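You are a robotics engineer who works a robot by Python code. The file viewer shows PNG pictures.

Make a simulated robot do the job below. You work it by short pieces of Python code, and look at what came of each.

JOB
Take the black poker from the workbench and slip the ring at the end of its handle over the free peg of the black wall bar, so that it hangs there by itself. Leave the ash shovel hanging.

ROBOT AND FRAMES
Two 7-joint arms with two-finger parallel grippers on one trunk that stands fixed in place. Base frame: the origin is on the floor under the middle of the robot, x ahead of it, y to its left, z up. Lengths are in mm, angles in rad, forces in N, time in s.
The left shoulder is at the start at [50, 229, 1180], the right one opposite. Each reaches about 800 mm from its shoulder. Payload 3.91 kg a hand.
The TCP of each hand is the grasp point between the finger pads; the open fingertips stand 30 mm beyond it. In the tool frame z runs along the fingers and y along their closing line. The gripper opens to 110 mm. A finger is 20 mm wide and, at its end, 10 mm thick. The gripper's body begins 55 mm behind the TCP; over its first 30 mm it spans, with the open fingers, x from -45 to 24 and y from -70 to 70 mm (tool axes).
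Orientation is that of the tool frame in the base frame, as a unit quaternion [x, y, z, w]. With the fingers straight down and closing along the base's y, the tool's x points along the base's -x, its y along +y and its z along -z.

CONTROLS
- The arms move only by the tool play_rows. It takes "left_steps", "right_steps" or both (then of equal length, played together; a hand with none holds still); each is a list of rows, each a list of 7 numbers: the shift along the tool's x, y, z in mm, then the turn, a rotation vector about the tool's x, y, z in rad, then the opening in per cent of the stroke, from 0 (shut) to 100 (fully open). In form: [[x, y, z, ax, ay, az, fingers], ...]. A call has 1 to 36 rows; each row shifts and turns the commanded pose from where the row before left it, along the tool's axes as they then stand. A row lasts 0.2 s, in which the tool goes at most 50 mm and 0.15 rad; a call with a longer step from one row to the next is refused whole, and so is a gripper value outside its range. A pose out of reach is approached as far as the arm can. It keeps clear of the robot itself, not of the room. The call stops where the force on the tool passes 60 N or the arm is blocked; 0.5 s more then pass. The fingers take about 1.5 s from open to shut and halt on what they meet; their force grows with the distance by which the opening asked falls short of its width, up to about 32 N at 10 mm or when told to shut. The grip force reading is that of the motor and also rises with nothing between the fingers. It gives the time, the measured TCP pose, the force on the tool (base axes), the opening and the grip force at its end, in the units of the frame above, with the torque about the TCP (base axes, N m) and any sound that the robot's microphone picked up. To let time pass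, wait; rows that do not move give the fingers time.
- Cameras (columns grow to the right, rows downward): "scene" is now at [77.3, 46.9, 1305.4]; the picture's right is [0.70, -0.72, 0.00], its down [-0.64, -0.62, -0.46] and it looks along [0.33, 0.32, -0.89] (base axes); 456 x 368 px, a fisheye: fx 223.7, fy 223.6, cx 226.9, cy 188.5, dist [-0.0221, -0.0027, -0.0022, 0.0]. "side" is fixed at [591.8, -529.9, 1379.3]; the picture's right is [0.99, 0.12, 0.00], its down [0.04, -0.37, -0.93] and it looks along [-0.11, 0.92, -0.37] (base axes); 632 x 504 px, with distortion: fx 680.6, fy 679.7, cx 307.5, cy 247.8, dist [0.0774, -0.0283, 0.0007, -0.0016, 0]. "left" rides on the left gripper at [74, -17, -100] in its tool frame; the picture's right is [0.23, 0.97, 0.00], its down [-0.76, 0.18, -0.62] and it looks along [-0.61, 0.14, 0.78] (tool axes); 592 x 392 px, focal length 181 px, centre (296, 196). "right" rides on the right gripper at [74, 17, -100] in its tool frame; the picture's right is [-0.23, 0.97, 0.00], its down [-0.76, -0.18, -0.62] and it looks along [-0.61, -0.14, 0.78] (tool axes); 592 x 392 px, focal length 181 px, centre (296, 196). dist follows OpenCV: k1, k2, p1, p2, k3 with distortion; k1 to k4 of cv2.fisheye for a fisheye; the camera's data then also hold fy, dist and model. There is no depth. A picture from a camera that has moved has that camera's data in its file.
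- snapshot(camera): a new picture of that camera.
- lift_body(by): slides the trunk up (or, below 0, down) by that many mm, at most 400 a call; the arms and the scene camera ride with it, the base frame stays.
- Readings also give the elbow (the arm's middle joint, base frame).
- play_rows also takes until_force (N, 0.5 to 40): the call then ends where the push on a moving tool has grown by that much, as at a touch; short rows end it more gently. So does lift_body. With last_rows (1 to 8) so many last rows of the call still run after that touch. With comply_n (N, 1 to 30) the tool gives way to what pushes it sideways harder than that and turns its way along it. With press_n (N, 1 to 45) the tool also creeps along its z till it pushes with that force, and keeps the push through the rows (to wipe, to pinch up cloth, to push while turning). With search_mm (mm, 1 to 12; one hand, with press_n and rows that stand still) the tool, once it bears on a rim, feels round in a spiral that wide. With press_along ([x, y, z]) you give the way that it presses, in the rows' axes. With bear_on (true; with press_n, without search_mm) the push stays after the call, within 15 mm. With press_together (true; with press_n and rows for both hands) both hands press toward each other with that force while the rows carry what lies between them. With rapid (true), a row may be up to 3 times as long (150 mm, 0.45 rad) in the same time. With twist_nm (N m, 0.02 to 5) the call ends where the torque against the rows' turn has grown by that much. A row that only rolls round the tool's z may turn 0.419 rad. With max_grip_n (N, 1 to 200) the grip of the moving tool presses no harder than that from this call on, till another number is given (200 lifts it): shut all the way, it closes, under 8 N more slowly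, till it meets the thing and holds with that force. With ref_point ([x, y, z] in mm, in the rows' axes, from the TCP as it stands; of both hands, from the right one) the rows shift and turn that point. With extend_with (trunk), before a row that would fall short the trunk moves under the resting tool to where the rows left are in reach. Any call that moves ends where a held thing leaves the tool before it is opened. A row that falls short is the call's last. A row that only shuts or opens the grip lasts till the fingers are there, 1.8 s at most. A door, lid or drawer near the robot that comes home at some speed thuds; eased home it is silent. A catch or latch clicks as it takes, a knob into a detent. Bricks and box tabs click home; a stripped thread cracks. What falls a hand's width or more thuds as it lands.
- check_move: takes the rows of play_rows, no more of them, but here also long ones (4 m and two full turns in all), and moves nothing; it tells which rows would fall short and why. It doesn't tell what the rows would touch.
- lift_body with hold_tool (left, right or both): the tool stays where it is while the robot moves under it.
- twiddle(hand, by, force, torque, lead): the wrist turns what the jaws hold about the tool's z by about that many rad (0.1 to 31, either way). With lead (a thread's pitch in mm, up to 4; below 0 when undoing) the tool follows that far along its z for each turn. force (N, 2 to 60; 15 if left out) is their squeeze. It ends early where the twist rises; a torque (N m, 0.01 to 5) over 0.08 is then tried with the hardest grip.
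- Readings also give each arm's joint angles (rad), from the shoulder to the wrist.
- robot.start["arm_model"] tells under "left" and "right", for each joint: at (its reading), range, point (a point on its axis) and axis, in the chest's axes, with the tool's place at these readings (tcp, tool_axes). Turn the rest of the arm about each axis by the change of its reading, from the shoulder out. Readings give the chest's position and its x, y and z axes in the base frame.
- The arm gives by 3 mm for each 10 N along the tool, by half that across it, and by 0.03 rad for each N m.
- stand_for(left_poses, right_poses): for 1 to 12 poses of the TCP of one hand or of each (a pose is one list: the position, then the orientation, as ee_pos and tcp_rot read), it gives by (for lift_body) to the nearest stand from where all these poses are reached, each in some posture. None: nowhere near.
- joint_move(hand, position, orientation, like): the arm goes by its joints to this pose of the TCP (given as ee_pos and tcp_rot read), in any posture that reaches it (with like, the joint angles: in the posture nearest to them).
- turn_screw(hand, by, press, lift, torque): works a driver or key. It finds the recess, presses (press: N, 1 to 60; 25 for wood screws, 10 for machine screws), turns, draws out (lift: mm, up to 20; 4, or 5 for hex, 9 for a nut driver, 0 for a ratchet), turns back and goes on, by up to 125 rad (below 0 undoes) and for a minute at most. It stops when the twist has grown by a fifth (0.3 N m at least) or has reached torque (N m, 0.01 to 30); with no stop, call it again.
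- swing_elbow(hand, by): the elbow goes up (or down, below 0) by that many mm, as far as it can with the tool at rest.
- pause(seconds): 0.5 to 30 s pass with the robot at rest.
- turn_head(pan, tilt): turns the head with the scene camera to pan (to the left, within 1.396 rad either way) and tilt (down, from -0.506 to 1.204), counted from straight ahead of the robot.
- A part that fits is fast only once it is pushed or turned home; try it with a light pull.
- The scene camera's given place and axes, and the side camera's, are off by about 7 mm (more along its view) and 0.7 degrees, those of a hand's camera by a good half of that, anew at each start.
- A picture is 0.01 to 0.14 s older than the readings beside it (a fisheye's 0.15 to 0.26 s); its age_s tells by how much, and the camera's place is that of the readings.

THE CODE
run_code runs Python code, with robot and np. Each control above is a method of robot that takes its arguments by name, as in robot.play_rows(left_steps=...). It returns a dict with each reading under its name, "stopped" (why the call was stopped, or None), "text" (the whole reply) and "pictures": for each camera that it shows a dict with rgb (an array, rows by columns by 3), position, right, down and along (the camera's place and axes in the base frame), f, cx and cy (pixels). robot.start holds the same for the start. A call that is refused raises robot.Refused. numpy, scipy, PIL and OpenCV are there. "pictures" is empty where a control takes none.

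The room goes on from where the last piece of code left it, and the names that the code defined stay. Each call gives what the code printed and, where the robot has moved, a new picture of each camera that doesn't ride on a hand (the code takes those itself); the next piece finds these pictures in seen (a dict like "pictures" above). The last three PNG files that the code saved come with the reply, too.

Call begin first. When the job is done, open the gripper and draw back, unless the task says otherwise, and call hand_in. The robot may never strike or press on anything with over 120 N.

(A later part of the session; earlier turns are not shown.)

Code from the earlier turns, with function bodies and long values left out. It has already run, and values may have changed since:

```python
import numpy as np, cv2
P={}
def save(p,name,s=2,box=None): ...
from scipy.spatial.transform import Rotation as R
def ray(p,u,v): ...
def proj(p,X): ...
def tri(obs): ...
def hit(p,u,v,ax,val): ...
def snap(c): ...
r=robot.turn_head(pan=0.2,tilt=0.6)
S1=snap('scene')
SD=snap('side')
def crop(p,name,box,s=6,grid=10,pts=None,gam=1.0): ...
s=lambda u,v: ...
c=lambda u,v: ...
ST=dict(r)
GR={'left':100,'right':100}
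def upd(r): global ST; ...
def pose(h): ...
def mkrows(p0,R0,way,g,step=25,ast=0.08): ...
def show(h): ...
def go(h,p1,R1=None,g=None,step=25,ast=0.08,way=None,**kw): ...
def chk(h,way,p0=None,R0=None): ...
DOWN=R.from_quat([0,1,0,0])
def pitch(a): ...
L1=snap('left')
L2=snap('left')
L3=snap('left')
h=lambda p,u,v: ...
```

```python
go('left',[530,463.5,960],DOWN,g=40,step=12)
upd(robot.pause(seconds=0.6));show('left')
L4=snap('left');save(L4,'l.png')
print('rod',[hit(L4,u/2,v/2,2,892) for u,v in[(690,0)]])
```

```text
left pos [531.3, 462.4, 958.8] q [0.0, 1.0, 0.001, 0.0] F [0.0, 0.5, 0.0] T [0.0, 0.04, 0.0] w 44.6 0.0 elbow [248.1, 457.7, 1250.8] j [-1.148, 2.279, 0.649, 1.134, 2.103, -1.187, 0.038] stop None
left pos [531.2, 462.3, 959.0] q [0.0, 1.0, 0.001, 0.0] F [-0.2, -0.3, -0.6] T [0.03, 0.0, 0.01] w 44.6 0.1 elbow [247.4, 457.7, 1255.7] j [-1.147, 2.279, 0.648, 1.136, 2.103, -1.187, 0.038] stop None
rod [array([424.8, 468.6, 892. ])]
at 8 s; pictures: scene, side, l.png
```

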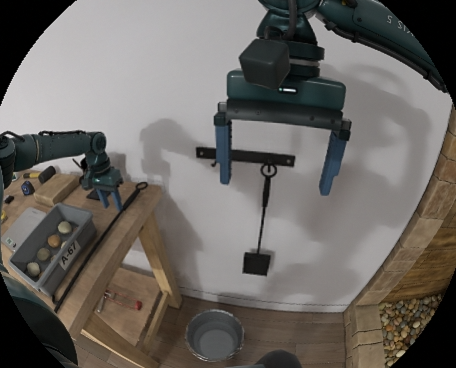

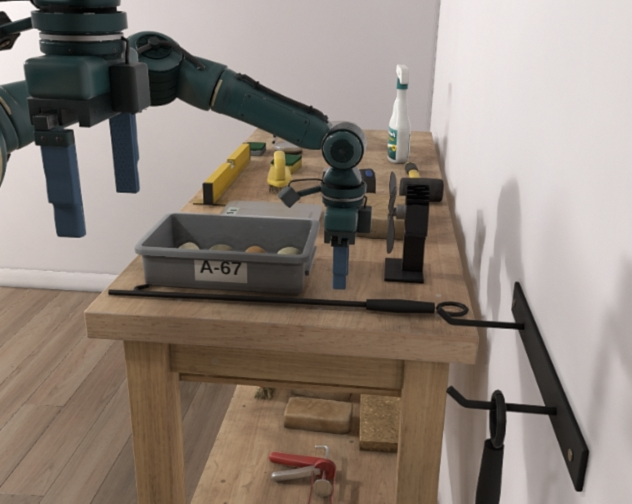

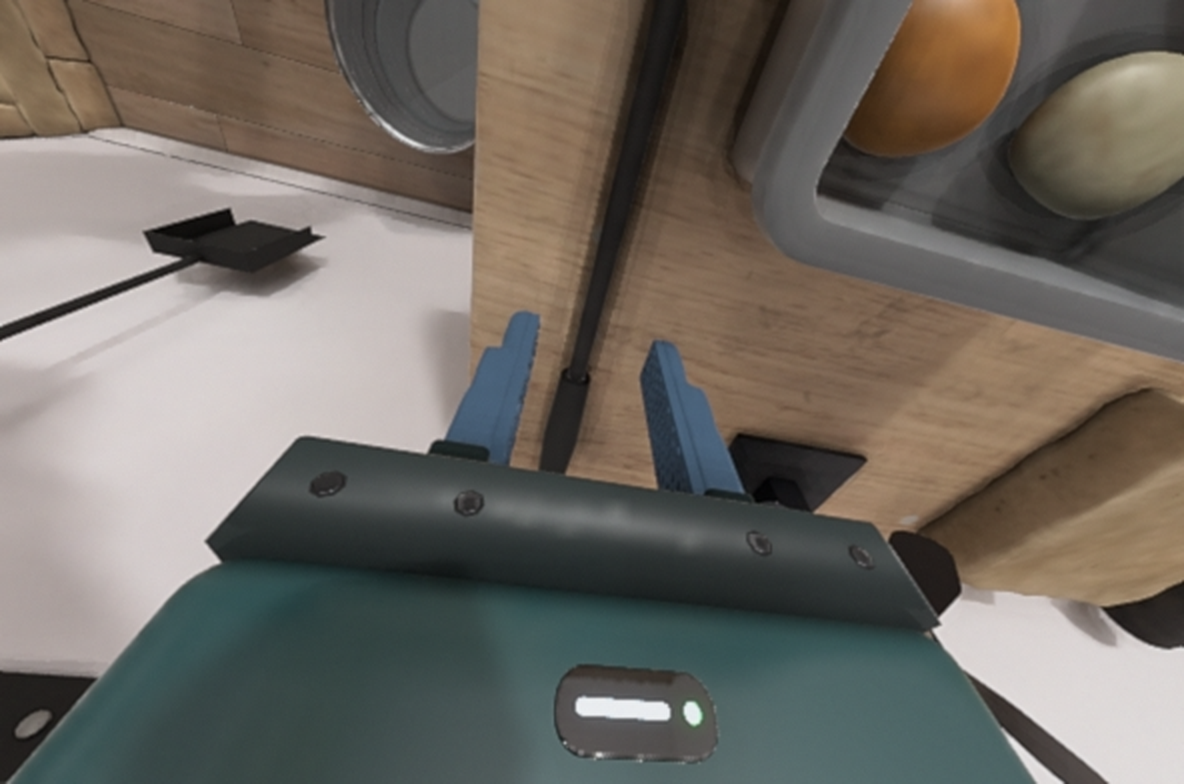

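```python
print('rod',[hit(L4,u/2-.25,v/2-.25,2,892) for u,v in[(668,0),(622,190),(577,372)]])
print('handle start',tri([h(L1,646,298),h(L2,746,338),h(L3,604,320),h(L4,575,378)]))
print('finger tips',proj(L4,[[531.2-10,462.3-22.3,929],[531.2-10,462.3+22.3,929]])*2)
go('left',[530,463.5,925],DOWN,step=8)
go('left',[530,463.5,905],DOWN,step=2,until_force=4)
print(ST['chest position'])
L5=snap('left');save(L5,'l.png')
```

```text
rod [array([426.3, 461.7, 892. ]), array([480.7, 462.3, 892. ]), array([573.8, 462.8, 892. ])]
handle start (array([578.6, 463.6, 893. ]), [0.3, 1.1, 0.8, 1.5])
finger tips [[542.91372624 307.83257169]
 [652.43931711 331.22647198]]
left pos [531.2, 464.5, 925.6] q [0.0, 1.0, 0.001, 0.001] F [-0.5, -0.4, 0.0] T [-0.02, 0.01, 0.03] w 44.6 0.1 elbow [264.0, 442.8, 1252.0] j [-1.161, 2.354, 0.473, 1.115, 2.264, -1.052, -0.028] stop None
time_s: 12.6
left_ee_pos: [529.3, 464.4, 910.1]
left_tcp_rot: [0.0, 1.0, -0.005, 0.002]
left_wrist_force: [0.0, -1.5, 0.2]
left_torque: [-0.02, 0.04, -0.03]
left_grip_width: 44.6
left_grasp_force: 0.0
left_joint angles: [-1.143, 2.438, 0.293, 1.112, 2.466, -0.962, -0.115]
left_elbow: [273.6, 422.6, 1257.9]
right_ee_pos: [352.3, 6.7, 1219.7]
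right_tcp_rot: [0.001, 1.0, 0.0, 0.0]
right_wrist_force: [-0.1, -0.3, -0.1]
right_torque: [0.03, 0.03, 0.02]
right_grip_width: 110.0
right_grasp_force: 0.2
right_joint angles: [2.176, 0.241, -1.513, 1.627, -0.965, 1.723, -1.691]
right_elbow: [299.8, -282.9, 1351.3]
left joints allow a turn about the tool's z of: [2.793, -3.142]
trunk travel left (down, up): [-398.0, 105.0]
chest position: [0.2, -0.3, 1177.0]
chest axes: [[1.0, 0.0, 0.0], [0.0, 1.0, 0.0001], [0.0, -0.0001, 1.0]]
head pan, tilt: [0.199, 0.602]
stopped in row 11 (left hand): the force on the tool changed by as much as was asked; the commanded pose now lies on the row's line, as far along as the tool got
left pos [529.3, 464.4, 910.1] q [0.0, 1.0, -0.005, 0.002] F [0.0, -1.5, 0.2] T [-0.02, 0.04, -0.03] w 44.6 0.0 elbow [273.6, 422.6, 1257.9] j [-1.143, 2.438, 0.293, 1.112, 2.466, -0.962, -0.115] stop stopped in row 11 (left hand): the force on the tool changed by as much as was asked; the commanded pose now lies on the row's line, as far along as the tool got
[0.2, -0.3, 1177.0]
at 13 s; pictures: scene, side, l.png
```

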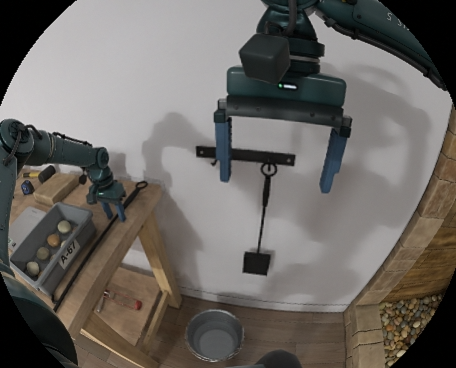

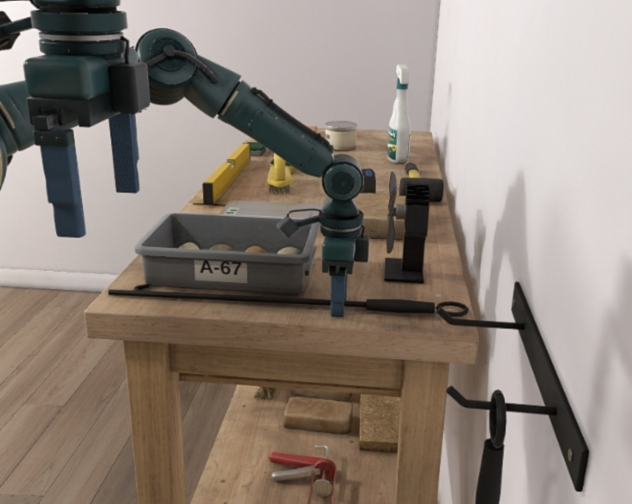

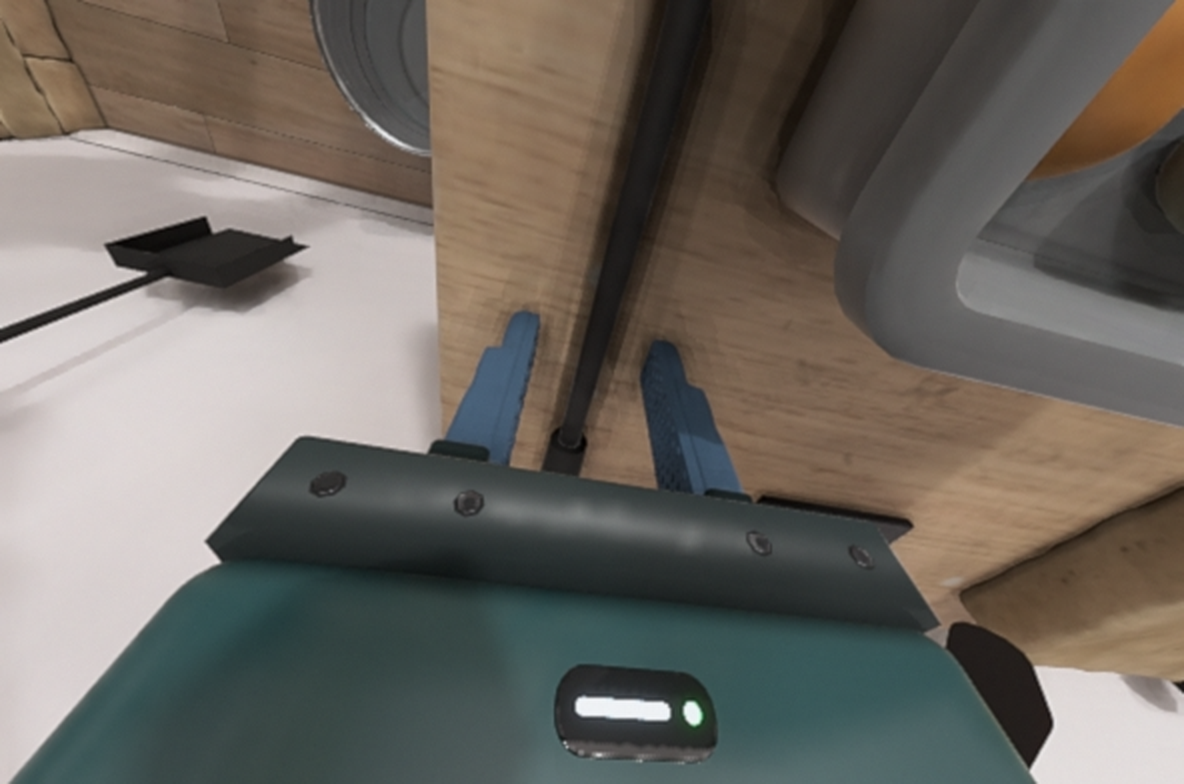

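```python
upd(robot.play_rows(left_steps=[[0,0,-1,0,0,0,40],[0,0,0,0,0,0,40]]));show('left')
upd(robot.pause(seconds=1));show('left')
GR['left']=0
upd(robot.play_rows(left_steps=[[0,0,0,0,0,0,20],[0,0,0,0,0,0,0],[0,0,0,0,0,0,0],[0,0,0,0,0,0,0]]));show('left')
upd(robot.play_rows(left_steps=[[0,0,-3,0,0,0,0]]*7));show('left')
upd(robot.pause(seconds=1.5));show('left')
L6=snap('left');save(L6,'l.png')
crop(snap('side'),'b.png',(90,240,490,350),3,grid=20,gam=.7)
```

```text
left pos [529.7, 463.5, 911.0] q [0.001, 1.0, -0.005, 0.002] F [-0.3, 0.3, -0.7] T [0.01, -0.01, 0.01] w 44.6 0.1 elbow [275.1, 429.0, 1258.5] j [-1.147, 2.426, 0.319, 1.112, 2.436, -0.972, -0.101] stop None
left pos [529.6, 463.7, 911.0] q [0.0, 1.0, -0.005, 0.002] F [-0.3, -0.2, 0.4] T [0.0, 0.02, -0.01] w 44.6 0.0 elbow [275.1, 429.0, 1258.5] j [-1.147, 2.424, 0.319, 1.112, 2.436, -0.972, -0.101] stop None
left pos [529.6, 463.5, 911.0] q [0.0, 1.0, -0.005, 0.002] F [0.3, -0.1, 0.3] T [-0.05, 0.0, 0.01] w 9.3 32.1 elbow [275.1, 429.0, 1258.5] j [-1.147, 2.424, 0.319, 1.112, 2.436, -0.972, -0.101] stop None
left pos [529.9, 463.3, 932.9] q [0.0, 1.0, -0.005, 0.003] F [-0.2, -1.3, -5.1] T [-0.01, -0.08, 0.01] w 9.3 31.7 elbow [265.5, 436.9, 1262.7] j [-1.107, 2.388, 0.375, 1.131, 2.356, -1.028, -0.063] stop None
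left pos [530.1, 463.0, 932.7] q [0.0, 1.0, -0.005, 0.003] F [-0.9, 0.4, -3.9] T [0.02, -0.06, -0.02] w 9.3 32.1 elbow [265.5, 436.9, 1262.7] j [-1.107, 2.388, 0.375, 1.131, 2.356, -1.028, -0.063] stop None
at 19 s; pictures: scene, side, l.png, b.png
```

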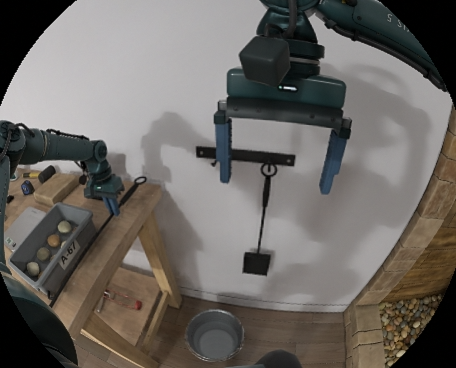

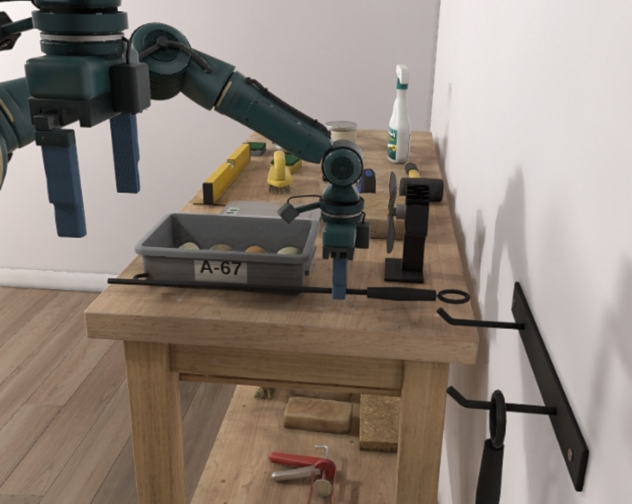

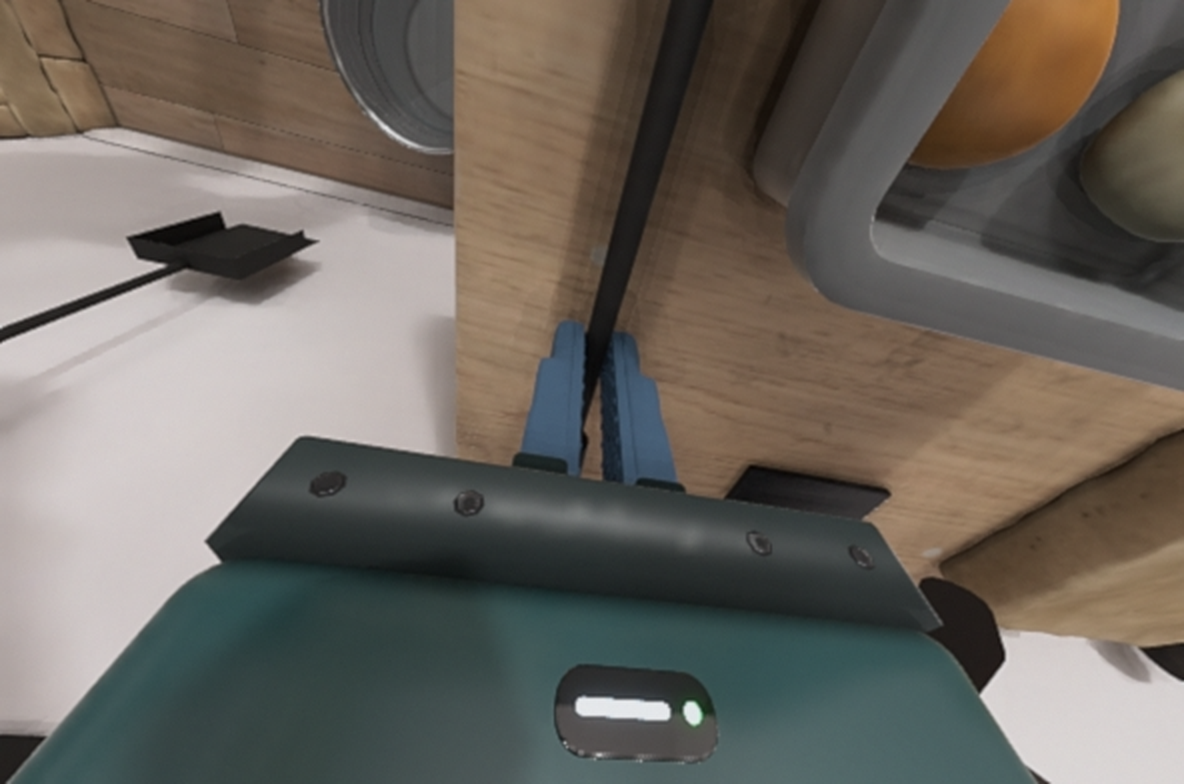

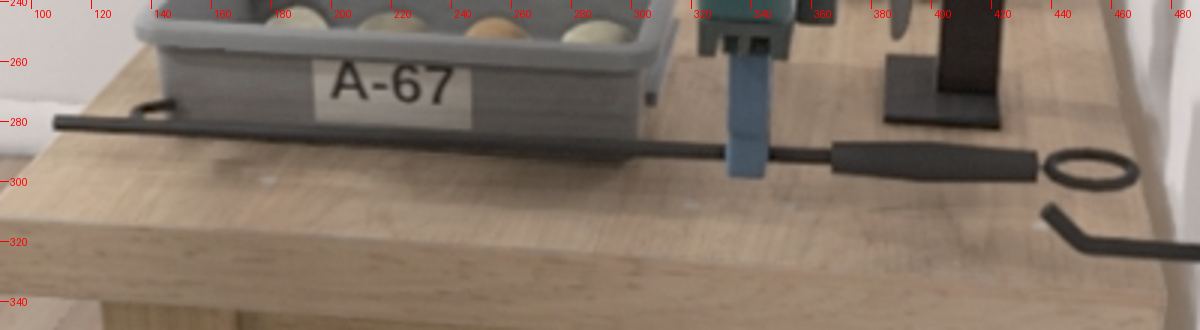

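```python
go('left',None,way=[([528,440,945],DOWN),([520,310,960],DOWN)],step=14)
go('right',[330,-140,1220],step=25)
chk('left',[([540,290,900],pitch(np.pi/2)),([600,170,860],pitch(np.pi/2)),([686,170,835],pitch(np.pi/2))])
q=list(pitch(np.pi/2).as_quat())
print(robot.stand_for(left_poses=[[540,290,900]+q,[600,170,860]+q,[690,170,825]+q])['text'])
```

```text
left pos [519.6, 310.7, 958.4] q [0.0, 1.0, -0.001, -0.002] F [-0.6, -0.4, -4.0] T [0.0, -0.1, -0.03] w 9.3 31.8 elbow [276.3, 404.6, 1296.5] j [-1.025, 2.494, 0.557, 1.478, 2.15, -1.026, 0.436] stop None
right pos [328.7, -139.4, 1218.8] q [0.001, 1.0, 0.001, 0.001] F [-0.3, 0.4, -0.3] T [-0.01, -0.02, 0.03] w 110.0 0.0 elbow [252.2, -415.6, 1320.8] j [2.183, 0.714, -1.48, 1.96, -0.937, 1.82, -1.791] stop None
13 left hand would fall short: row 7, 8, 9, 10, 11, 12, 13 (row 7: joint 1, 2 at its end (1 is at the shoulder); short by 9.0 mm and 0.192 rad; another posture of the arm reaches the last pose; with extend_with the robot looks for a place from which the rows are in reach)
by: -200.0
at 24 s; pictures: scene, side
```

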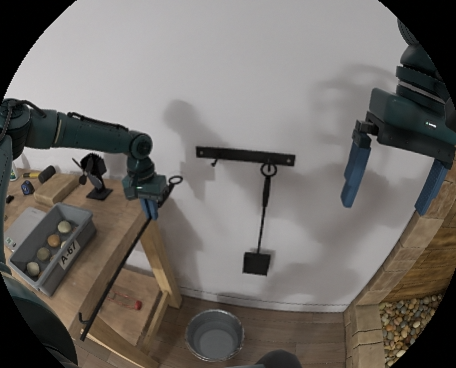

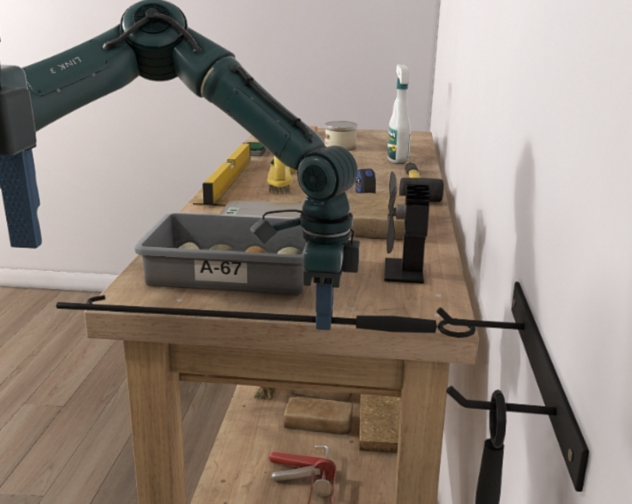

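```python
AM=robot.start['arm_model']
def fk(hd,q,chest=np.array([0,0,1179.4])):
    m=AM[hd];Rr=np.eye(3);t=np.zeros(3);pts=[]
    for i in range(7):
        a=np.array(m['axis'][i]);a=a/np.linalg.norm(a);p=np.array(m['point'][i])
        pts.append(Rr@p+t+chest)
        Ri=R.from_rotvec(a*(q[i]-m['at'][i])).as_matrix()
        t=Rr@(p-Ri@p)+t;Rr=Rr@Ri
    return Rr@np.array(m['tcp'])+t+chest,R.from_matrix(Rr@np.array(m['tool_axes']).T),np.array(pts)
print(fk('left',ST['left_joint angles'],np.array(ST['chest position']))[0],ST['left_ee_pos'])
from scipy.optimize import least_squares
def ik(hd,p,Rt,q0,cz,w=0.3):
    lo,hi=np.array(AM[hd]['range']).T
    ch=np.array([0,0,cz])
    def f(q):
        P_,R_,_=fk(hd,q,ch)
        return np.r_[P_-p,300*(Rt.inv()*R_).as_rotvec(),w*(q-q0)]
    s_=least_squares(f,np.clip(q0,lo+.021,hi-.021),bounds=(lo+.02,hi-.02),max_nfev=60)
    return s_.x,np.linalg.norm(s_.fun[:6])
rng=np.random.default_rng(0)
lo,hi=np.array(AM['left']['range']).T
np.set_printoptions(precision=2,suppress=True,linewidth=160)
for cz in [1177,1080,980,880]:
    print('cz',cz)
    sols=[]
    for k in range(16):
        q_,e=ik('left',np.array([686,170,835.]),pitch(np.pi/2),rng.uniform(lo,hi),cz,0.01)
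        if e<1: sols.append((q_,fk('left',q_,np.array([0,0,cz]))[2][3]))
    for q_,el in sorted(sols,key=lambda s:s[0][0]): print(q_,el.round())
```

```text
[520.03720646 311.57173862 957.3427153 ] [519.8, 311.0, 958.6]
cz 1177
[ 0.47 -0.1  -0.03  0.91 -2.79 -0.2   2.72] [206. 197. 910.]
[ 0.48 -0.24  0.27  0.91  2.53 -0.23 -2.88] [207. 160. 918.]
[ 0.61  0.23 -0.81  0.91 -1.49 -0.53  2.16] [237. 285. 935.]
[ 0.79  0.33 -1.27  0.91 -1.15 -0.73  2.24] [267. 310. 970.]
[ 0.86  0.34 -1.45  0.91  2.11  0.79 -0.85] [279. 314. 985.]
[ 1.02  0.33 -1.81  0.91 -0.81 -0.92  2.42] [ 303.  312. 1017.]
[ 1.28 -0.38  2.53  0.91 -2.58  1.02  0.23] [ 325.  124. 1078.]
[ 1.28 -0.38  2.53  0.91  0.56 -1.02 -2.91] [ 325.  124. 1078.]
[ 1.29 -0.38  2.55  0.91  0.55 -1.03 -2.92] [ 326.  125. 1079.]
cz 1080
[ 0.44 -0.26  0.16  1.29  0.26 -0.15 -0.56] [196. 152. 817.]
[ 0.45  0.04 -0.25  1.29 -0.86 -0.27  0.99] [204. 236. 810.]
[ 0.46 -0.35  0.3   1.29  0.65 -0.19 -1.09] [198. 128. 827.]
[ 0.47  0.08 -0.31  1.29 -0.9  -0.31  1.09] [206. 248. 812.]
[ 0.47 -0.37  0.33  1.29 -2.43  0.21  1.96] [199. 122. 829.]
[ 0.51  0.18 -0.46  1.29  2.2   0.4  -1.86] [215. 276. 821.]
[ 0.61  0.33 -0.73  1.29 -0.92 -0.54  1.53] [233. 316. 844.]
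[ 0.64  0.35 -0.79  1.29 -0.9  -0.57  1.57] [237. 323. 851.]
[ 0.98  0.51 -1.42  1.29 -0.72 -0.84  1.95] [284. 363. 926.]
[ 1.22  0.5  -1.82  1.29 -0.57 -0.97  2.17] [312. 360. 978.]
cz 980
[ 0.53 -0.36  0.22  1.5   0.03 -0.43 -0.45] [215. 123. 739.]
[ 0.54 -0.38  0.24  1.5   0.05 -0.43 -0.5 ] [215. 118. 741.]
[ 0.58  0.17 -0.39  1.51  2.7   0.57 -2.4 ] [233. 274. 733.]
[ 0.84  0.5  -0.94  1.5   2.65  0.76 -1.79] [267. 362. 802.]
[ 1.05  0.59 -1.26  1.5  -0.45 -0.86  1.6 ] [286. 385. 851.]
[ 1.45  0.59 -1.86  1.5  -0.33 -0.99  2.01] [316. 385. 943.]
[ 1.5   0.58 -1.93  1.5   2.83  1.   -1.09] [319. 382. 953.]
cz 880
[ 0.67 -0.21  0.03  1.61 -0.17 -0.7  -0.05] [255. 164. 656.]
[ 0.67 -0.21  0.03  1.61 -0.17 -0.7  -0.05] [255. 164. 656.]
[ 0.68 -0.1  -0.09  1.61 -0.2  -0.73  0.12] [259. 197. 652.]
[ 0.69 -0.36  0.18  1.61 -0.13 -0.68 -0.29] [251. 123. 668.]
[ 0.69 -0.38  0.2   1.61 -0.13 -0.68 -0.32] [250. 118. 670.]
[ 0.86  0.39 -0.65  1.61 -0.22 -0.84  0.87] [282. 335. 703.]
[ 1.03  0.53 -0.92  1.61 -0.2  -0.89  1.14] [292. 372. 747.]
[ 1.52  0.66 -1.63  1.61 -0.11 -0.96  1.69] [307. 402. 865.]
at 24 s; pictures: none, as the robot has not moved
```

```python
go('left',None,way=[([526,430,945],DOWN),([529,455,928],DOWN)],step=12)
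go('left',[529,455,919],DOWN,step=3)
r=go('left',[529,455,906],DOWN,step=1,until_force=4.5)
```

```text
left pos [527.4, 454.5, 927.6] q [0.0, 1.0, 0.002, -0.001] F [0.2, 1.6, -4.5] T [0.01, -0.09, -0.03] w 9.3 31.9 elbow [254.7, 449.0, 1247.2] j [-1.166, 2.318, 0.559, 1.164, 2.159, -1.086, 0.049] stop None
left pos [530.5, 453.9, 920.0] q [0.001, 1.0, -0.002, 0.0] F [0.0, 0.2, -5.3] T [-0.02, -0.08, 0.0] w 9.3 31.9 elbow [264.2, 442.2, 1250.7] j [-1.155, 2.363, 0.468, 1.145, 2.262, -1.035, 0.0] stop None
time_s: 31.0
left_ee_pos: [529.3, 455.1, 911.7]
left_tcp_rot: [0.0, 1.0, -0.002, 0.0]
left_wrist_force: [-0.3, 0.1, -3.9]
left_torque: [0.04, -0.23, 0.01]
left_grip_width: 9.3
left_grasp_force: 32.3
left_joint angles: [-1.159, 2.4, 0.394, 1.133, 2.344, -0.993, -0.038]
left_elbow: [273.2, 434.3, 1251.8]
right_ee_pos: [328.9, -139.0, 1218.8]
right_tcp_rot: [0.001, 1.0, 0.0, 0.0]
right_wrist_force: [0.5, 0.1, -0.4]
right_torque: [0.0, -0.01, 0.01]
right_grip_width: 110.0
right_grasp_force: 0.0
right_joint angles: [2.185, 0.71, -1.48, 1.957, -0.937, 1.824, -1.789]
right_elbow: [253.5, -417.0, 1321.2]
left joints allow a turn about the tool's z of: [2.967, -3.142]
trunk travel left (down, up): [-398.0, 105.0]
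chest position: [-1.2, -0.2, 1177.2]
chest axes: [[1.0, 0.0, -0.0003], [0.0, 1.0, -0.0003], [0.0003, 0.0003, 1.0]]
head pan, tilt: [0.199, 0.602]
stopped in row 13 (left hand): the force on the tool changed by as much as was asked; the commanded pose now lies on the row's line, as far along as the tool got
left pos [529.3, 455.1, 911.7] q [0.0, 1.0, -0.002, 0.0] F [-0.3, 0.1, -3.9] T [0.04, -0.23, 0.01] w 9.3 32.3 elbow [273.2, 434.3, 1251.8] j [-1.159, 2.4, 0.394, 1.133, 2.344, -0.993, -0.038] stop stopped in row 13 (left hand): the force on the tool changed by as much as was asked; the commanded pose now lies on the row's line, as far along as the tool got
at 31 s; pictures: scene, side
```

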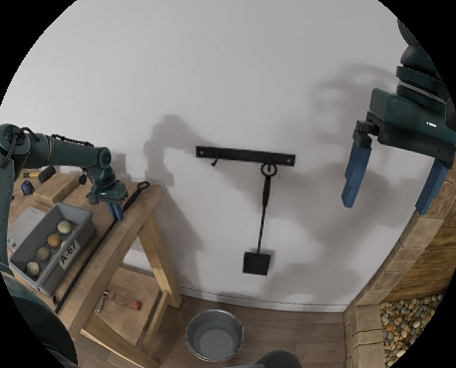

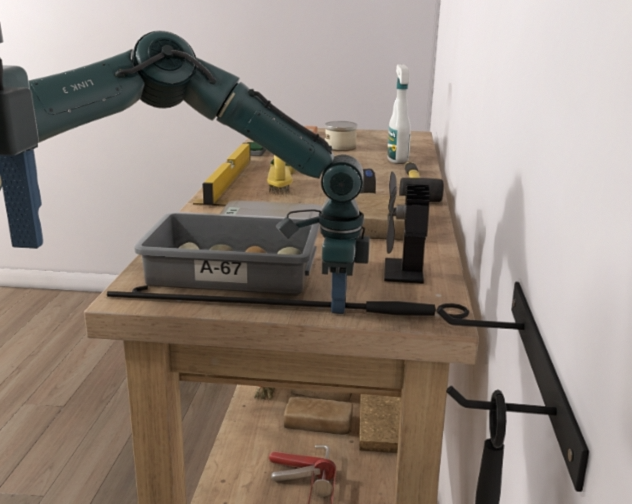

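```python
GR['left']=40
upd(robot.play_rows(left_steps=[[0,0,0.6,0,0,0,0],[0,0,0,0,0,0,0],[0,0,0,0,0,0,12],[0,0,0,0,0,0,25],[0,0,0,0,0,0,40],[0,0,0,0,0,0,40]]));show('left')
go('left',None,way=[([529,455,980],DOWN),([480,400,1090],DOWN),([360,380,1150],DOWN)],step=20)
# simulate normal family from grasp to hang
cz=1177
for seed in [[1.7,0.7,-2.0,1.1,2.0,-1.2,0],[1.7,0.7,-2.0,1.1,-1.1,1.2,-3+.2],[1.7,0.7,-2.0,1.1,-1.1,1.2,2.9]]:
  for cz in [1177,1100]:
    print('seed',seed,cz)
    q_=np.array(seed,float)
    path=[([529,455,911],0),([520,310,960],0)]+[([520+40*t,310-30*t,960-60*t],t*np.pi/2) for t in np.linspace(.125,1,8)]+[([600,170,860],np.pi/2),([686,170,835],np.pi/2)]
    for p_,a in path:
        q_,e=ik('left',np.array(p_,float),pitch(a),q_,cz,1.0)
        print(np.round(p_),round(a,2),q_,round(e,1),fk('left',q_,np.array([0,0,cz]))[2][3].round())
```

```text
left pos [528.7, 455.2, 911.1] q [0.0, 1.0, -0.002, 0.001] F [0.4, 0.0, -0.1] T [0.02, -0.02, -0.02] w 43.6 0.2 elbow [273.2, 434.3, 1251.8] j [-1.162, 2.4, 0.396, 1.133, 2.342, -0.988, -0.038] stop None
left pos [360.9, 378.4, 1149.3] q [0.001, 1.0, 0.003, 0.001] F [-0.6, -0.4, -0.7] T [0.02, 0.01, 0.01] w 43.6 0.1 elbow [82.0, 491.1, 1342.3] j [-0.073, 2.121, 0.26, 1.93, 2.136, -1.527, 0.442] stop None
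seed [1.7, 0.7, -2.0, 1.1, 2.0, -1.2, 0] 1177
[529 455 911] 0 [ 1.73  0.94 -2.14  1.14  1.85 -1.22  0.12] 0.0 [ 245.  470. 1198.]
[520 310 960] 0 [ 1.88  0.83 -2.13  1.48  1.82 -1.27  0.56] 0.0 [ 265.  446. 1234.]
[525. 306. 952.] 0.2 [ 1.89  0.9  -2.14  1.64  1.62 -1.09  0.7 ] 0.0 [ 248.  462. 1231.]
[530. 302. 945.] 0.39 [ 1.87  0.97 -2.16  1.77  1.36 -0.94  0.88] 0.0 [ 234.  475. 1223.]
[535. 299. 938.] 0.59 [ 1.81  1.03 -2.14  1.87  1.01 -0.84  1.12] 0.0 [ 222.  486. 1207.]
[540. 295. 930.] 0.79 [ 1.68  1.07 -2.08  1.94  0.61 -0.8   1.38] 0.0 [ 214.  493. 1185.]
[545. 291. 922.] 0.98 [ 1.52  1.09 -2.01  1.96  0.19 -0.81  1.64] 0.0 [ 209.  495. 1160.]
[550. 288. 915.] 1.18 [ 1.36  1.07 -1.96  1.93 -0.21 -0.87  1.9 ] 0.0 [ 210.  492. 1135.]
[555. 284. 908.] 1.37 [ 1.23  1.02 -1.94  1.85 -0.55 -0.98  2.12] 0.0 [ 217.  483. 1111.]
[560. 280. 900.] 1.57 [ 1.14  0.94 -1.95  1.73 -0.82 -1.12  2.3 ] 0.0 [ 228.  468. 1087.]
[600 170 860] 1.57 [ 1.06  0.56 -1.89  1.45 -0.72 -1.19  2.23] 0.0 [ 284.  378. 1038.]
[686 170 835] 1.57 [ 1.05  0.32 -1.88  0.91 -0.76 -0.94  2.44] 0.0 [ 307.  310. 1023.]
seed [1.7, 0.7, -2.0, 1.1, 2.0, -1.2, 0] 1100
[529 455 911] 0 [ 1.89  0.97 -2.11  1.18  1.85 -1.39  0.13] 0.0 [ 233.  475. 1150.]
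[520 310 960] 0 [ 2.01  0.83 -2.08  1.47  1.88 -1.43  0.54] 0.0 [ 255.  447. 1185.]
[525. 306. 952.] 0.2 [ 2.02  0.92 -2.08  1.64  1.71 -1.26  0.65] 0.0 [ 236.  465. 1180.]
[530. 302. 945.] 0.39 [ 2.02  0.99 -2.1   1.78  1.5  -1.1   0.8 ] 0.0 [ 219.  479. 1171.]
[535. 299. 938.] 0.59 [ 1.99  1.06 -2.1   1.91  1.21 -0.97  0.98] 0.0 [ 207.  491. 1158.]
[540. 295. 930.] 0.79 [ 1.9   1.11 -2.09  2.    0.86 -0.88  1.21] 0.0 [ 198.  499. 1140.]
[545. 291. 922.] 0.98 [ 1.76  1.14 -2.05  2.05  0.45 -0.85  1.46] 0.0 [ 194.  503. 1119.]
[550. 288. 915.] 1.18 [ 1.6   1.14 -2.    2.06  0.04 -0.88  1.72] 0.0 [ 196.  503. 1097.]
[555. 284. 908.] 1.37 [ 1.46  1.11 -1.98  2.02 -0.35 -0.96  1.96] 0.0 [ 203.  498. 1075.]
[560. 280. 900.] 1.57 [ 1.34  1.04 -1.98  1.93 -0.66 -1.08  2.16] 0.0 [ 216.  488. 1054.]
[600 170 860] 1.57 [ 1.24  0.65 -1.92  1.68 -0.56 -1.22  2.11] 0.0 [ 292.  402. 1010.]
[686 170 835] 1.57 [ 1.22  0.46 -1.9   1.22 -0.58 -0.99  2.25] 0.0 [317. 350. 996.]
seed [1.7, 0.7, -2.0, 1.1, -1.1, 1.2, -2.8] 1177
[529 455 911] 0 [ 1.45  1.   -1.64  1.15 -1.56  1.39 -2.98] 2.3 [ 233.  479. 1154.]
[520 310 960] 0 [ 1.55  0.89 -1.62  1.48 -1.58  1.5  -2.56] 0.0 [ 259.  458. 1172.]
[525. 306. 952.] 0.2 [ 1.52  0.97 -1.62  1.63 -1.73  1.33 -2.46] 0.0 [ 240.  474. 1167.]
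[530. 302. 945.] 0.39 [ 1.48  1.04 -1.63  1.77 -1.93  1.16 -2.33] 0.0 [ 223.  487. 1160.]
[535. 299. 938.] 0.59 [ 1.41  1.09 -1.63  1.87 -2.19  1.02 -2.17] 0.0 [ 208.  495. 1150.]
[540. 295. 930.] 0.79 [ 1.3   1.12 -1.62  1.94 -2.52  0.91 -1.96] 0.0 [ 197.  499. 1136.]
[545. 291. 922.] 0.98 [ 0.39  0.89 -0.58  1.96 -2.84  0.97 -2.32] 1.9 [143. 463. 995.]
[550. 288. 915.] 1.18 [ 0.08  0.39 -0.02  1.92 -2.84  0.8  -2.98] 20.7 [ 94. 347. 893.]
[555. 284. 908.] 1.37 [ 0.03  0.4  -0.04  1.84 -2.84  0.47 -2.98] 31.5 [ 78. 349. 892.]
[560. 280. 900.] 1.57 [ 0.01  0.4  -0.07  1.71 -2.84  0.13 -2.98] 41.7 [ 74. 347. 891.]
[600 170 860] 1.57 [ 0.22  0.28 -0.29  1.4  -2.84 -0.01 -2.98] 87.1 [133. 310. 889.]
[686 170 835] 1.57 [ 0.63  0.13 -0.42  0.66 -2.84 -0.35 -2.98] 69.4 [247. 262. 939.]
seed [1.7, 0.7, -2.0, 1.1, -1.1, 1.2, -2.8] 1100
[529 455 911] 0 [ 1.61  1.02 -1.64  1.18 -1.54  1.55 -2.98] 0.4 [ 230.  482. 1106.]
[520 310 960] 0 [ 1.7   0.89 -1.61  1.47 -1.49  1.64 -2.56] 0.0 [ 259.  457. 1127.]
[525. 306. 952.] 0.2 [ 1.68  0.97 -1.6   1.63 -1.63  1.47 -2.48] 0.0 [ 239.  474. 1121.]
[530. 302. 945.] 0.39 [ 1.65  1.05 -1.6   1.78 -1.79  1.31 -2.38] 0.0 [ 221.  488. 1112.]
[535. 299. 938.] 0.59 [ 1.59  1.11 -1.61  1.91 -2.02  1.15 -2.25] 0.0 [ 205.  498. 1103.]
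[540. 295. 930.] 0.79 [ 1.51  1.16 -1.62  2.   -2.31  1.02 -2.07] 0.0 [ 192.  505. 1091.]
[545. 291. 922.] 0.98 [ 1.4   1.18 -1.61  2.05 -2.66  0.92 -1.86] 0.0 [ 184.  508. 1076.]
[550. 288. 915.] 1.18 [ 0.22  0.53 -0.09  2.05 -2.84  1.03 -2.8 ] 13.6 [129. 385. 843.]
[555. 284. 908.] 1.37 [ 0.11  0.39  0.01  2.   -2.84  0.73 -2.98] 25.1 [102. 347. 817.]
[560. 280. 900.] 1.57 [ 0.06  0.4  -0.01  1.91 -2.84  0.39 -2.98] 36.2 [ 86. 349. 816.]
[600 170 860] 1.57 [ 0.23  0.31 -0.23  1.66 -2.84  0.26 -2.98] 86.5 [136. 319. 815.]
[686 170 835] 1.57 [ 0.53  0.24 -0.35  1.15 -2.84  0.04 -2.98] 75.2 [218. 295. 847.]
seed [1.7, 0.7, -2.0, 1.1, -1.1, 1.2, 2.9] 1177
[529 455 911] 0 [ 1.84  0.77 -2.55  0.95 -0.84  1.13  2.98] 28.5 [ 276.  437. 1222.]
[520 310 960] 0 [ 1.91  0.58 -2.55  0.97 -0.66  1.23  2.98] 99.9 [ 306.  389. 1249.]
[525. 306. 952.] 0.2 [ 1.96  0.7  -2.55  1.18 -0.7   0.95  2.98] 109.7 [ 282.  420. 1255.]
[530. 302. 945.] 0.39 [ 1.98  0.81 -2.55  1.34 -0.76  0.66  2.98] 115.9 [ 260.  446. 1250.]
[535. 299. 938.] 0.59 [ 1.96  0.9  -2.55  1.47 -0.82  0.36  2.98] 118.4 [ 242.  465. 1238.]
[540. 295. 930.] 0.79 [ 1.9   0.96 -2.55  1.57 -0.88  0.04  2.98] 117.2 [ 232.  477. 1221.]
[545. 291. 922.] 0.98 [ 1.91  0.9  -2.55  1.96  0.09 -0.77  2.05] 0.0 [ 245.  465. 1229.]
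[550. 288. 915.] 1.18 [ 1.74  0.91 -2.47  1.93 -0.24 -0.93  2.23] 0.0 [ 250.  466. 1196.]
[555. 284. 908.] 1.37 [ 1.59  0.86 -2.44  1.85 -0.5  -1.11  2.38] 0.0 [ 261.  456. 1166.]
[560. 280. 900.] 1.57 [ 1.46  0.79 -2.42  1.73 -0.68 -1.3   2.5 ] 0.0 [ 275.  440. 1136.]
[600 170 860] 1.57 [ 1.29  0.44 -2.28  1.45 -0.51 -1.33  2.44] 0.0 [ 322.  348. 1086.]
[686 170 835] 1.57 [ 1.2   0.25 -2.26  0.91 -0.52 -1.04  2.6 ] 0.0 [ 329.  290. 1054.]
seed [1.7, 0.7, -2.0, 1.1, -1.1, 1.2, 2.9] 1100
[529 455 911] 0 [ 2.    0.78 -2.55  0.95 -0.86  1.29  2.98] 33.4 [ 264.  440. 1180.]
[520 310 960] 0 [ 2.04  0.55 -2.55  0.92 -0.67  1.42  2.98] 102.8 [ 298.  381. 1209.]
[525. 306. 952.] 0.2 [ 2.12  0.68 -2.55  1.14 -0.7   1.14  2.98] 114.8 [ 271.  414. 1215.]
[530. 302. 945.] 0.39 [ 2.15  0.8  -2.55  1.32 -0.75  0.86  2.98] 123.2 [ 246.  443. 1210.]
[535. 299. 938.] 0.59 [ 2.16  0.91 -2.55  1.47 -0.82  0.58  2.98] 128.1 [ 225.  467. 1196.]
[540. 295. 930.] 0.79 [ 2.12  1.01 -2.55  1.59 -0.9   0.28  2.98] 129.4 [ 208.  485. 1177.]
[545. 291. 922.] 0.98 [ 2.15  0.97 -2.55  2.05  0.37 -0.75  1.8 ] 0.0 [ 213.  479. 1187.]
[550. 288. 915.] 1.18 [ 1.96  1.01 -2.46  2.06 -0.02 -0.88  2.01] 0.0 [ 219.  485. 1153.]
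[555. 284. 908.] 1.37 [ 1.8   0.98 -2.41  2.02 -0.35 -1.03  2.2 ] 0.0 [ 231.  480. 1126.]
[560. 280. 900.] 1.57 [ 1.65  0.92 -2.39  1.93 -0.6  -1.21  2.35] 0.0 [ 249.  468. 1101.]
[600 170 860] 1.57 [ 1.45  0.55 -2.23  1.68 -0.44 -1.32  2.3 ] 0.0 [ 319.  379. 1056.]
[686 170 835] 1.57 [ 1.38  0.39 -2.2   1.22 -0.44 -1.07  2.42] 0.0 [ 336.  331. 1032.]
at 37 s; pictures: scene, side
```

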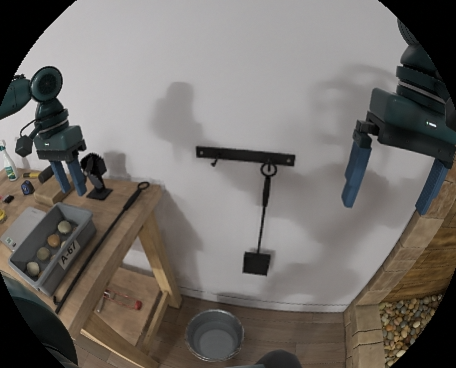

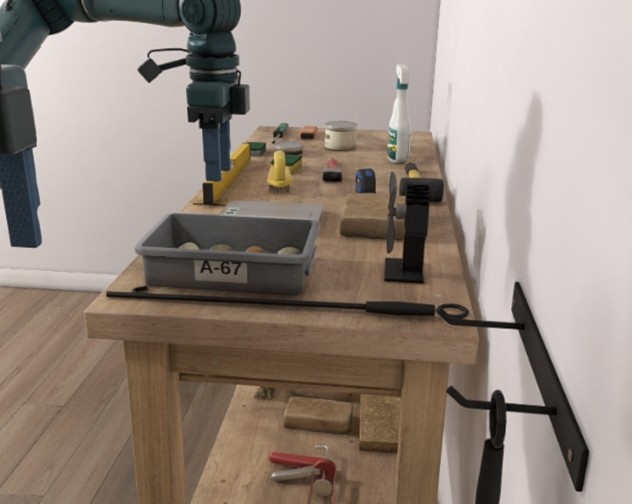

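```python
cz=ST['chest position'][2];ch=np.array([0,0,cz])
qa=np.array(ST['left_joint angles'])
qb,e=ik('left',np.array([360,380,1150.]),DOWN,np.array([2.2,1.1,-2.2,1.9,2.0,-1.7,0.4]),cz,1)
print(qb,e)
for t in np.linspace(0,1,11):
    q_=qa+(qb-qa)*t;P_,R_,pts=fk('left',q_,ch)
    print(round(t,1),q_,P_.round(),R_.apply([0,0,1]),pts[3].round(),pts[5].round())
```

```text
[ 2.48  1.32 -2.06  1.93  1.91 -1.87  0.6 ] 0.0021610634547505818
0.0 [-0.07  2.12  0.26  1.93  2.14 -1.53  0.44] [ 360.  379. 1149.] [ 0.    0.01 -1.  ] [  81.  491. 1342.] [ 360.  378. 1339.]
0.1 [ 0.18  2.04  0.03  1.93  2.11 -1.56  0.46] [ 339.  416. 1151.] [ 0.03 -0.04 -1.  ] [  44.  505. 1320.] [ 333.  424. 1340.]
0.2 [ 0.44  1.96 -0.2   1.93  2.09 -1.6   0.47] [ 322.  438. 1142.] [ 0.06 -0.11 -0.99] [  19.  517. 1289.] [ 312.  459. 1330.]
0.3 [ 0.69  1.88 -0.43  1.93  2.07 -1.63  0.49] [ 313.  446. 1127.] [ 0.07 -0.19 -0.98] [   8.  527. 1256.] [ 300.  482. 1313.]
0.4 [ 0.95  1.8  -0.67  1.93  2.04 -1.66  0.51] [ 313.  441. 1112.] [ 0.07 -0.26 -0.96] [  11.  534. 1225.] [ 300.  490. 1296.]
0.5 [ 1.2   1.72 -0.9   1.93  2.02 -1.7   0.52] [ 320.  429. 1102.] [ 0.06 -0.3  -0.95] [  25.  538. 1200.] [ 310.  487. 1283.]
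0.6 [ 1.46  1.64 -1.13  1.93  2.   -1.73  0.54] [ 331.  412. 1098.] [ 0.03 -0.32 -0.95] [  47.  540. 1186.] [ 325.  472. 1278.]
0.7 [ 1.71  1.56 -1.36  1.93  1.98 -1.77  0.55] [ 343.  395. 1102.] [ 0.01 -0.29 -0.96] [  71.  539. 1185.] [ 341.  451. 1283.]
0.8 [ 1.97  1.48 -1.59  1.93  1.95 -1.8   0.57] [ 352.  382. 1112.] [-0.01 -0.23 -0.97] [  94.  536. 1195.] [ 354.  425. 1297.]
0.9 [ 2.22  1.4  -1.82  1.93  1.93 -1.84  0.58] [ 359.  376. 1128.] [-0.01 -0.13 -0.99] [ 109.  531. 1216.] [ 360.  401. 1317.]
1.0 [ 2.48  1.32 -2.06  1.93  1.91 -1.87  0.6 ] [ 360.  380. 1150.] [-0. -0. -1.] [ 115.  525. 1245.] [ 360.  380. 1340.]
at 37 s; pictures: none, as the robot has not moved
```

```python
for t in [.25,.5,.75,1]:
    q_=qa+(qb-qa)*t;P_,R_,pts=fk('left',q_,ch)
    try:
        r=upd(robot.joint_move(hand='left',position=[float(x) for x in P_],orientation=[float(x) for x in R_.as_quat()],like=[float(x) for x in q_]))
    except robot.Refused as e:
        print('refused',e);break
    print('want',q_);show('left')
    if r['stopped'] or np.abs(np.array(ST['left_joint angles'])-q_).max()>0.5: break
```

```text
want [ 0.56  1.92 -0.32  1.93  2.08 -1.61  0.48]
left pos [316.9, 442.5, 1134.3] q [-0.117, 0.99, -0.079, 0.022] F [0.3, 0.3, -0.9] T [-0.04, 0.02, 0.0] w 43.6 0.0 elbow [14.4, 521.4, 1279.2] j [0.545, 1.939, -0.311, 1.929, 2.093, -1.602, 0.473] stop None
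want [ 1.2   1.72 -0.9   1.93  2.02 -1.7   0.52]
left pos [320.9, 428.4, 1102.0] q [-0.11, 0.982, -0.154, 0.009] F [0.1, 0.4, -0.1] T [0.0, 0.02, 0.0] w 43.6 0.0 elbow [22.8, 538.4, 1202.9] j [1.068, 1.735, -0.771, 1.923, 2.039, -1.691, 0.522] stop None
want [ 1.84  1.52 -1.48  1.93  1.96 -1.79  0.56]
left pos [348.0, 387.3, 1104.9] q [-0.031, 0.991, -0.133, -0.007] F [-0.2, -0.1, -0.5] T [0.01, -0.03, -0.03] w 43.6 0.0 elbow [89.9, 537.7, 1173.8] j [1.201, 1.497, -0.801, 1.922, 1.941, -1.838, 0.583] stop None
at 43 s; pictures: scene, side
```

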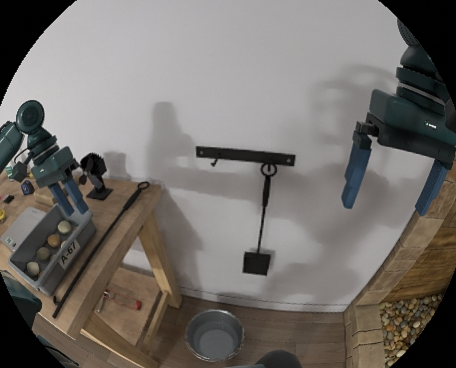

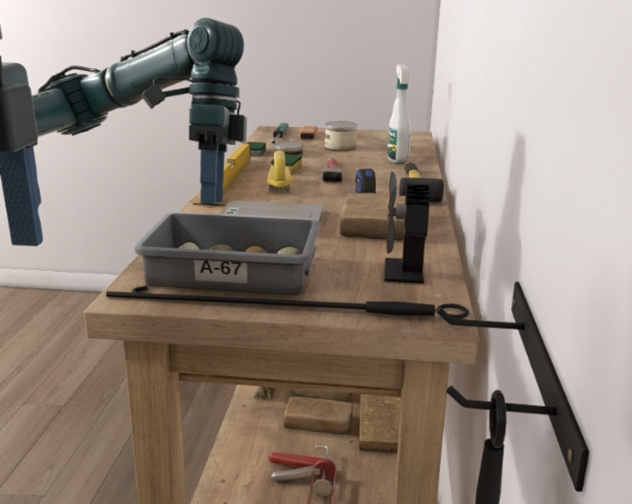

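```python
qc,e=ik('left',np.array([450,400,1070.]),DOWN,np.array([1.9,1.1,-1.9,1.6,1.8,-1.6,0.4]),cz,1)
qa=np.array(ST['left_joint angles'])
for t in np.linspace(0,1,5):
    q_=qa+(qc-qa)*t;P_,R_,pts=fk('left',q_,ch)
    print(round(t,1),q_,P_.round(),R_.apply([0,0,1]),pts[3].round(),pts[5].round())
r=upd(robot.joint_move(hand='left',position=[450,400,1070],orientation=[0,1,0,0],like=[float(x) for x in qc]));show('left')
chk('left',[([529,455,980],DOWN),([529,455,911],DOWN),([520,310,960],DOWN),([560,280,900],pitch(np.pi/2)),([600,170,860],pitch(np.pi/2)),([686,170,835],pitch(np.pi/2))])
```

```text
0.0 [ 1.2   1.5  -0.8   1.92  1.94 -1.84  0.58] [ 348.  388. 1108.] [-0.01 -0.26 -0.96] [  90.  537. 1177.] [ 349.  438. 1292.]
0.2 [ 1.4   1.42 -1.07  1.85  1.89 -1.8   0.55] [ 376.  382. 1091.] [-0.01 -0.26 -0.97] [ 114.  533. 1176.] [ 379.  430. 1275.]
0.5 [ 1.6   1.35 -1.33  1.79  1.84 -1.75  0.51] [ 403.  379. 1078.] [-0.02 -0.21 -0.98] [ 138.  527. 1185.] [ 407.  418. 1263.]
0.8 [ 1.8   1.27 -1.6   1.72  1.79 -1.71  0.48] [ 428.  383. 1070.] [-0.02 -0.12 -0.99] [ 158.  519. 1202.] [ 431.  407. 1258.]
1.0 [ 2.01  1.19 -1.87  1.65  1.74 -1.67  0.44] [ 450.  400. 1070.] [-0. -0. -1.] [ 172.  510. 1228.] [ 450.  400. 1260.]
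left pos [450.0, 400.7, 1069.6] q [0.001, 1.0, 0.0, 0.0] F [0.6, -0.4, 0.0] T [0.02, 0.0, 0.01] w 43.6 0.0 elbow [171.9, 509.6, 1216.5] j [1.895, 1.204, -1.723, 1.653, 1.7, -1.712, 0.447] stop None
21 every row is in reach
at 45 s; pictures: scene, side
```

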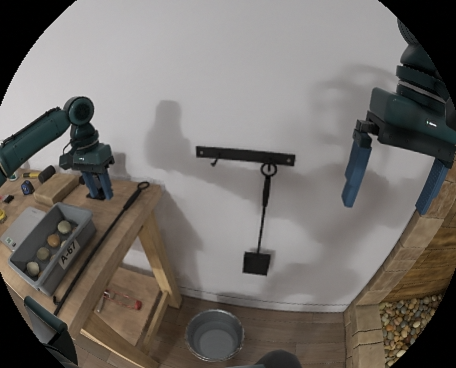

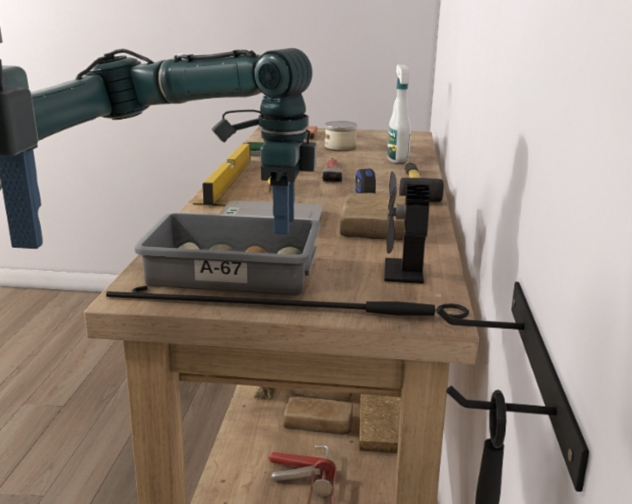

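```python
V=[]
for i,(p_,a) in enumerate([([560,280,1100],.7),([570,170,1050],.9),([560,70,1110],.6)]):
    go('left',p_,pitch(a),g=100,step=30,ast=.1)
    upd(robot.pause(seconds=.5))
    V.append(snap('left'))
    uv=proj(V[-1],[[661,169,1037],[750,169,1025]]);print(uv)
    cu,cv_=uv.mean(0).astype(int)
    crop(V[-1],f'v{i}.png',(cu-70,cv_-55,cu+70,cv_+55),7,gam=.7)
```

```text
left pos [558.2, 279.4, 1100.8] q [-0.003, 0.94, 0.0, 0.342] F [-1.0, 0.4, 0.7] T [0.03, -0.02, 0.01] w 109.8 0.1 elbow [219.6, 488.6, 1223.5] j [1.887, 1.03, -1.735, 1.859, 1.218, -1.168, 0.925] stop None
[[201.46 142.87]
 [220.37 160.7 ]]
left pos [570.8, 168.5, 1049.9] q [0.0, 0.899, 0.002, 0.437] F [-0.7, 0.3, -0.1] T [0.02, -0.01, 0.03] w 109.8 0.0 elbow [282.7, 434.5, 1208.4] j [1.698, 0.778, -1.775, 1.944, 0.71, -1.159, 1.419] stop None
[[287.57 181.76]
 [283.94 177.85]]
left pos [558.9, 70.5, 1110.9] q [0.0, 0.955, 0.001, 0.295] F [0.2, 0.6, -0.8] T [0.0, 0.0, -0.01] w 109.8 0.1 elbow [330.1, 345.4, 1253.5] j [1.831, 0.447, -1.634, 1.663, 1.241, -1.398, 1.255] stop None
[[357.18 177.53]
 [333.81 189.08]]
at 51 s; pictures: scene, side, v0.png, v1.png, v2.png
```

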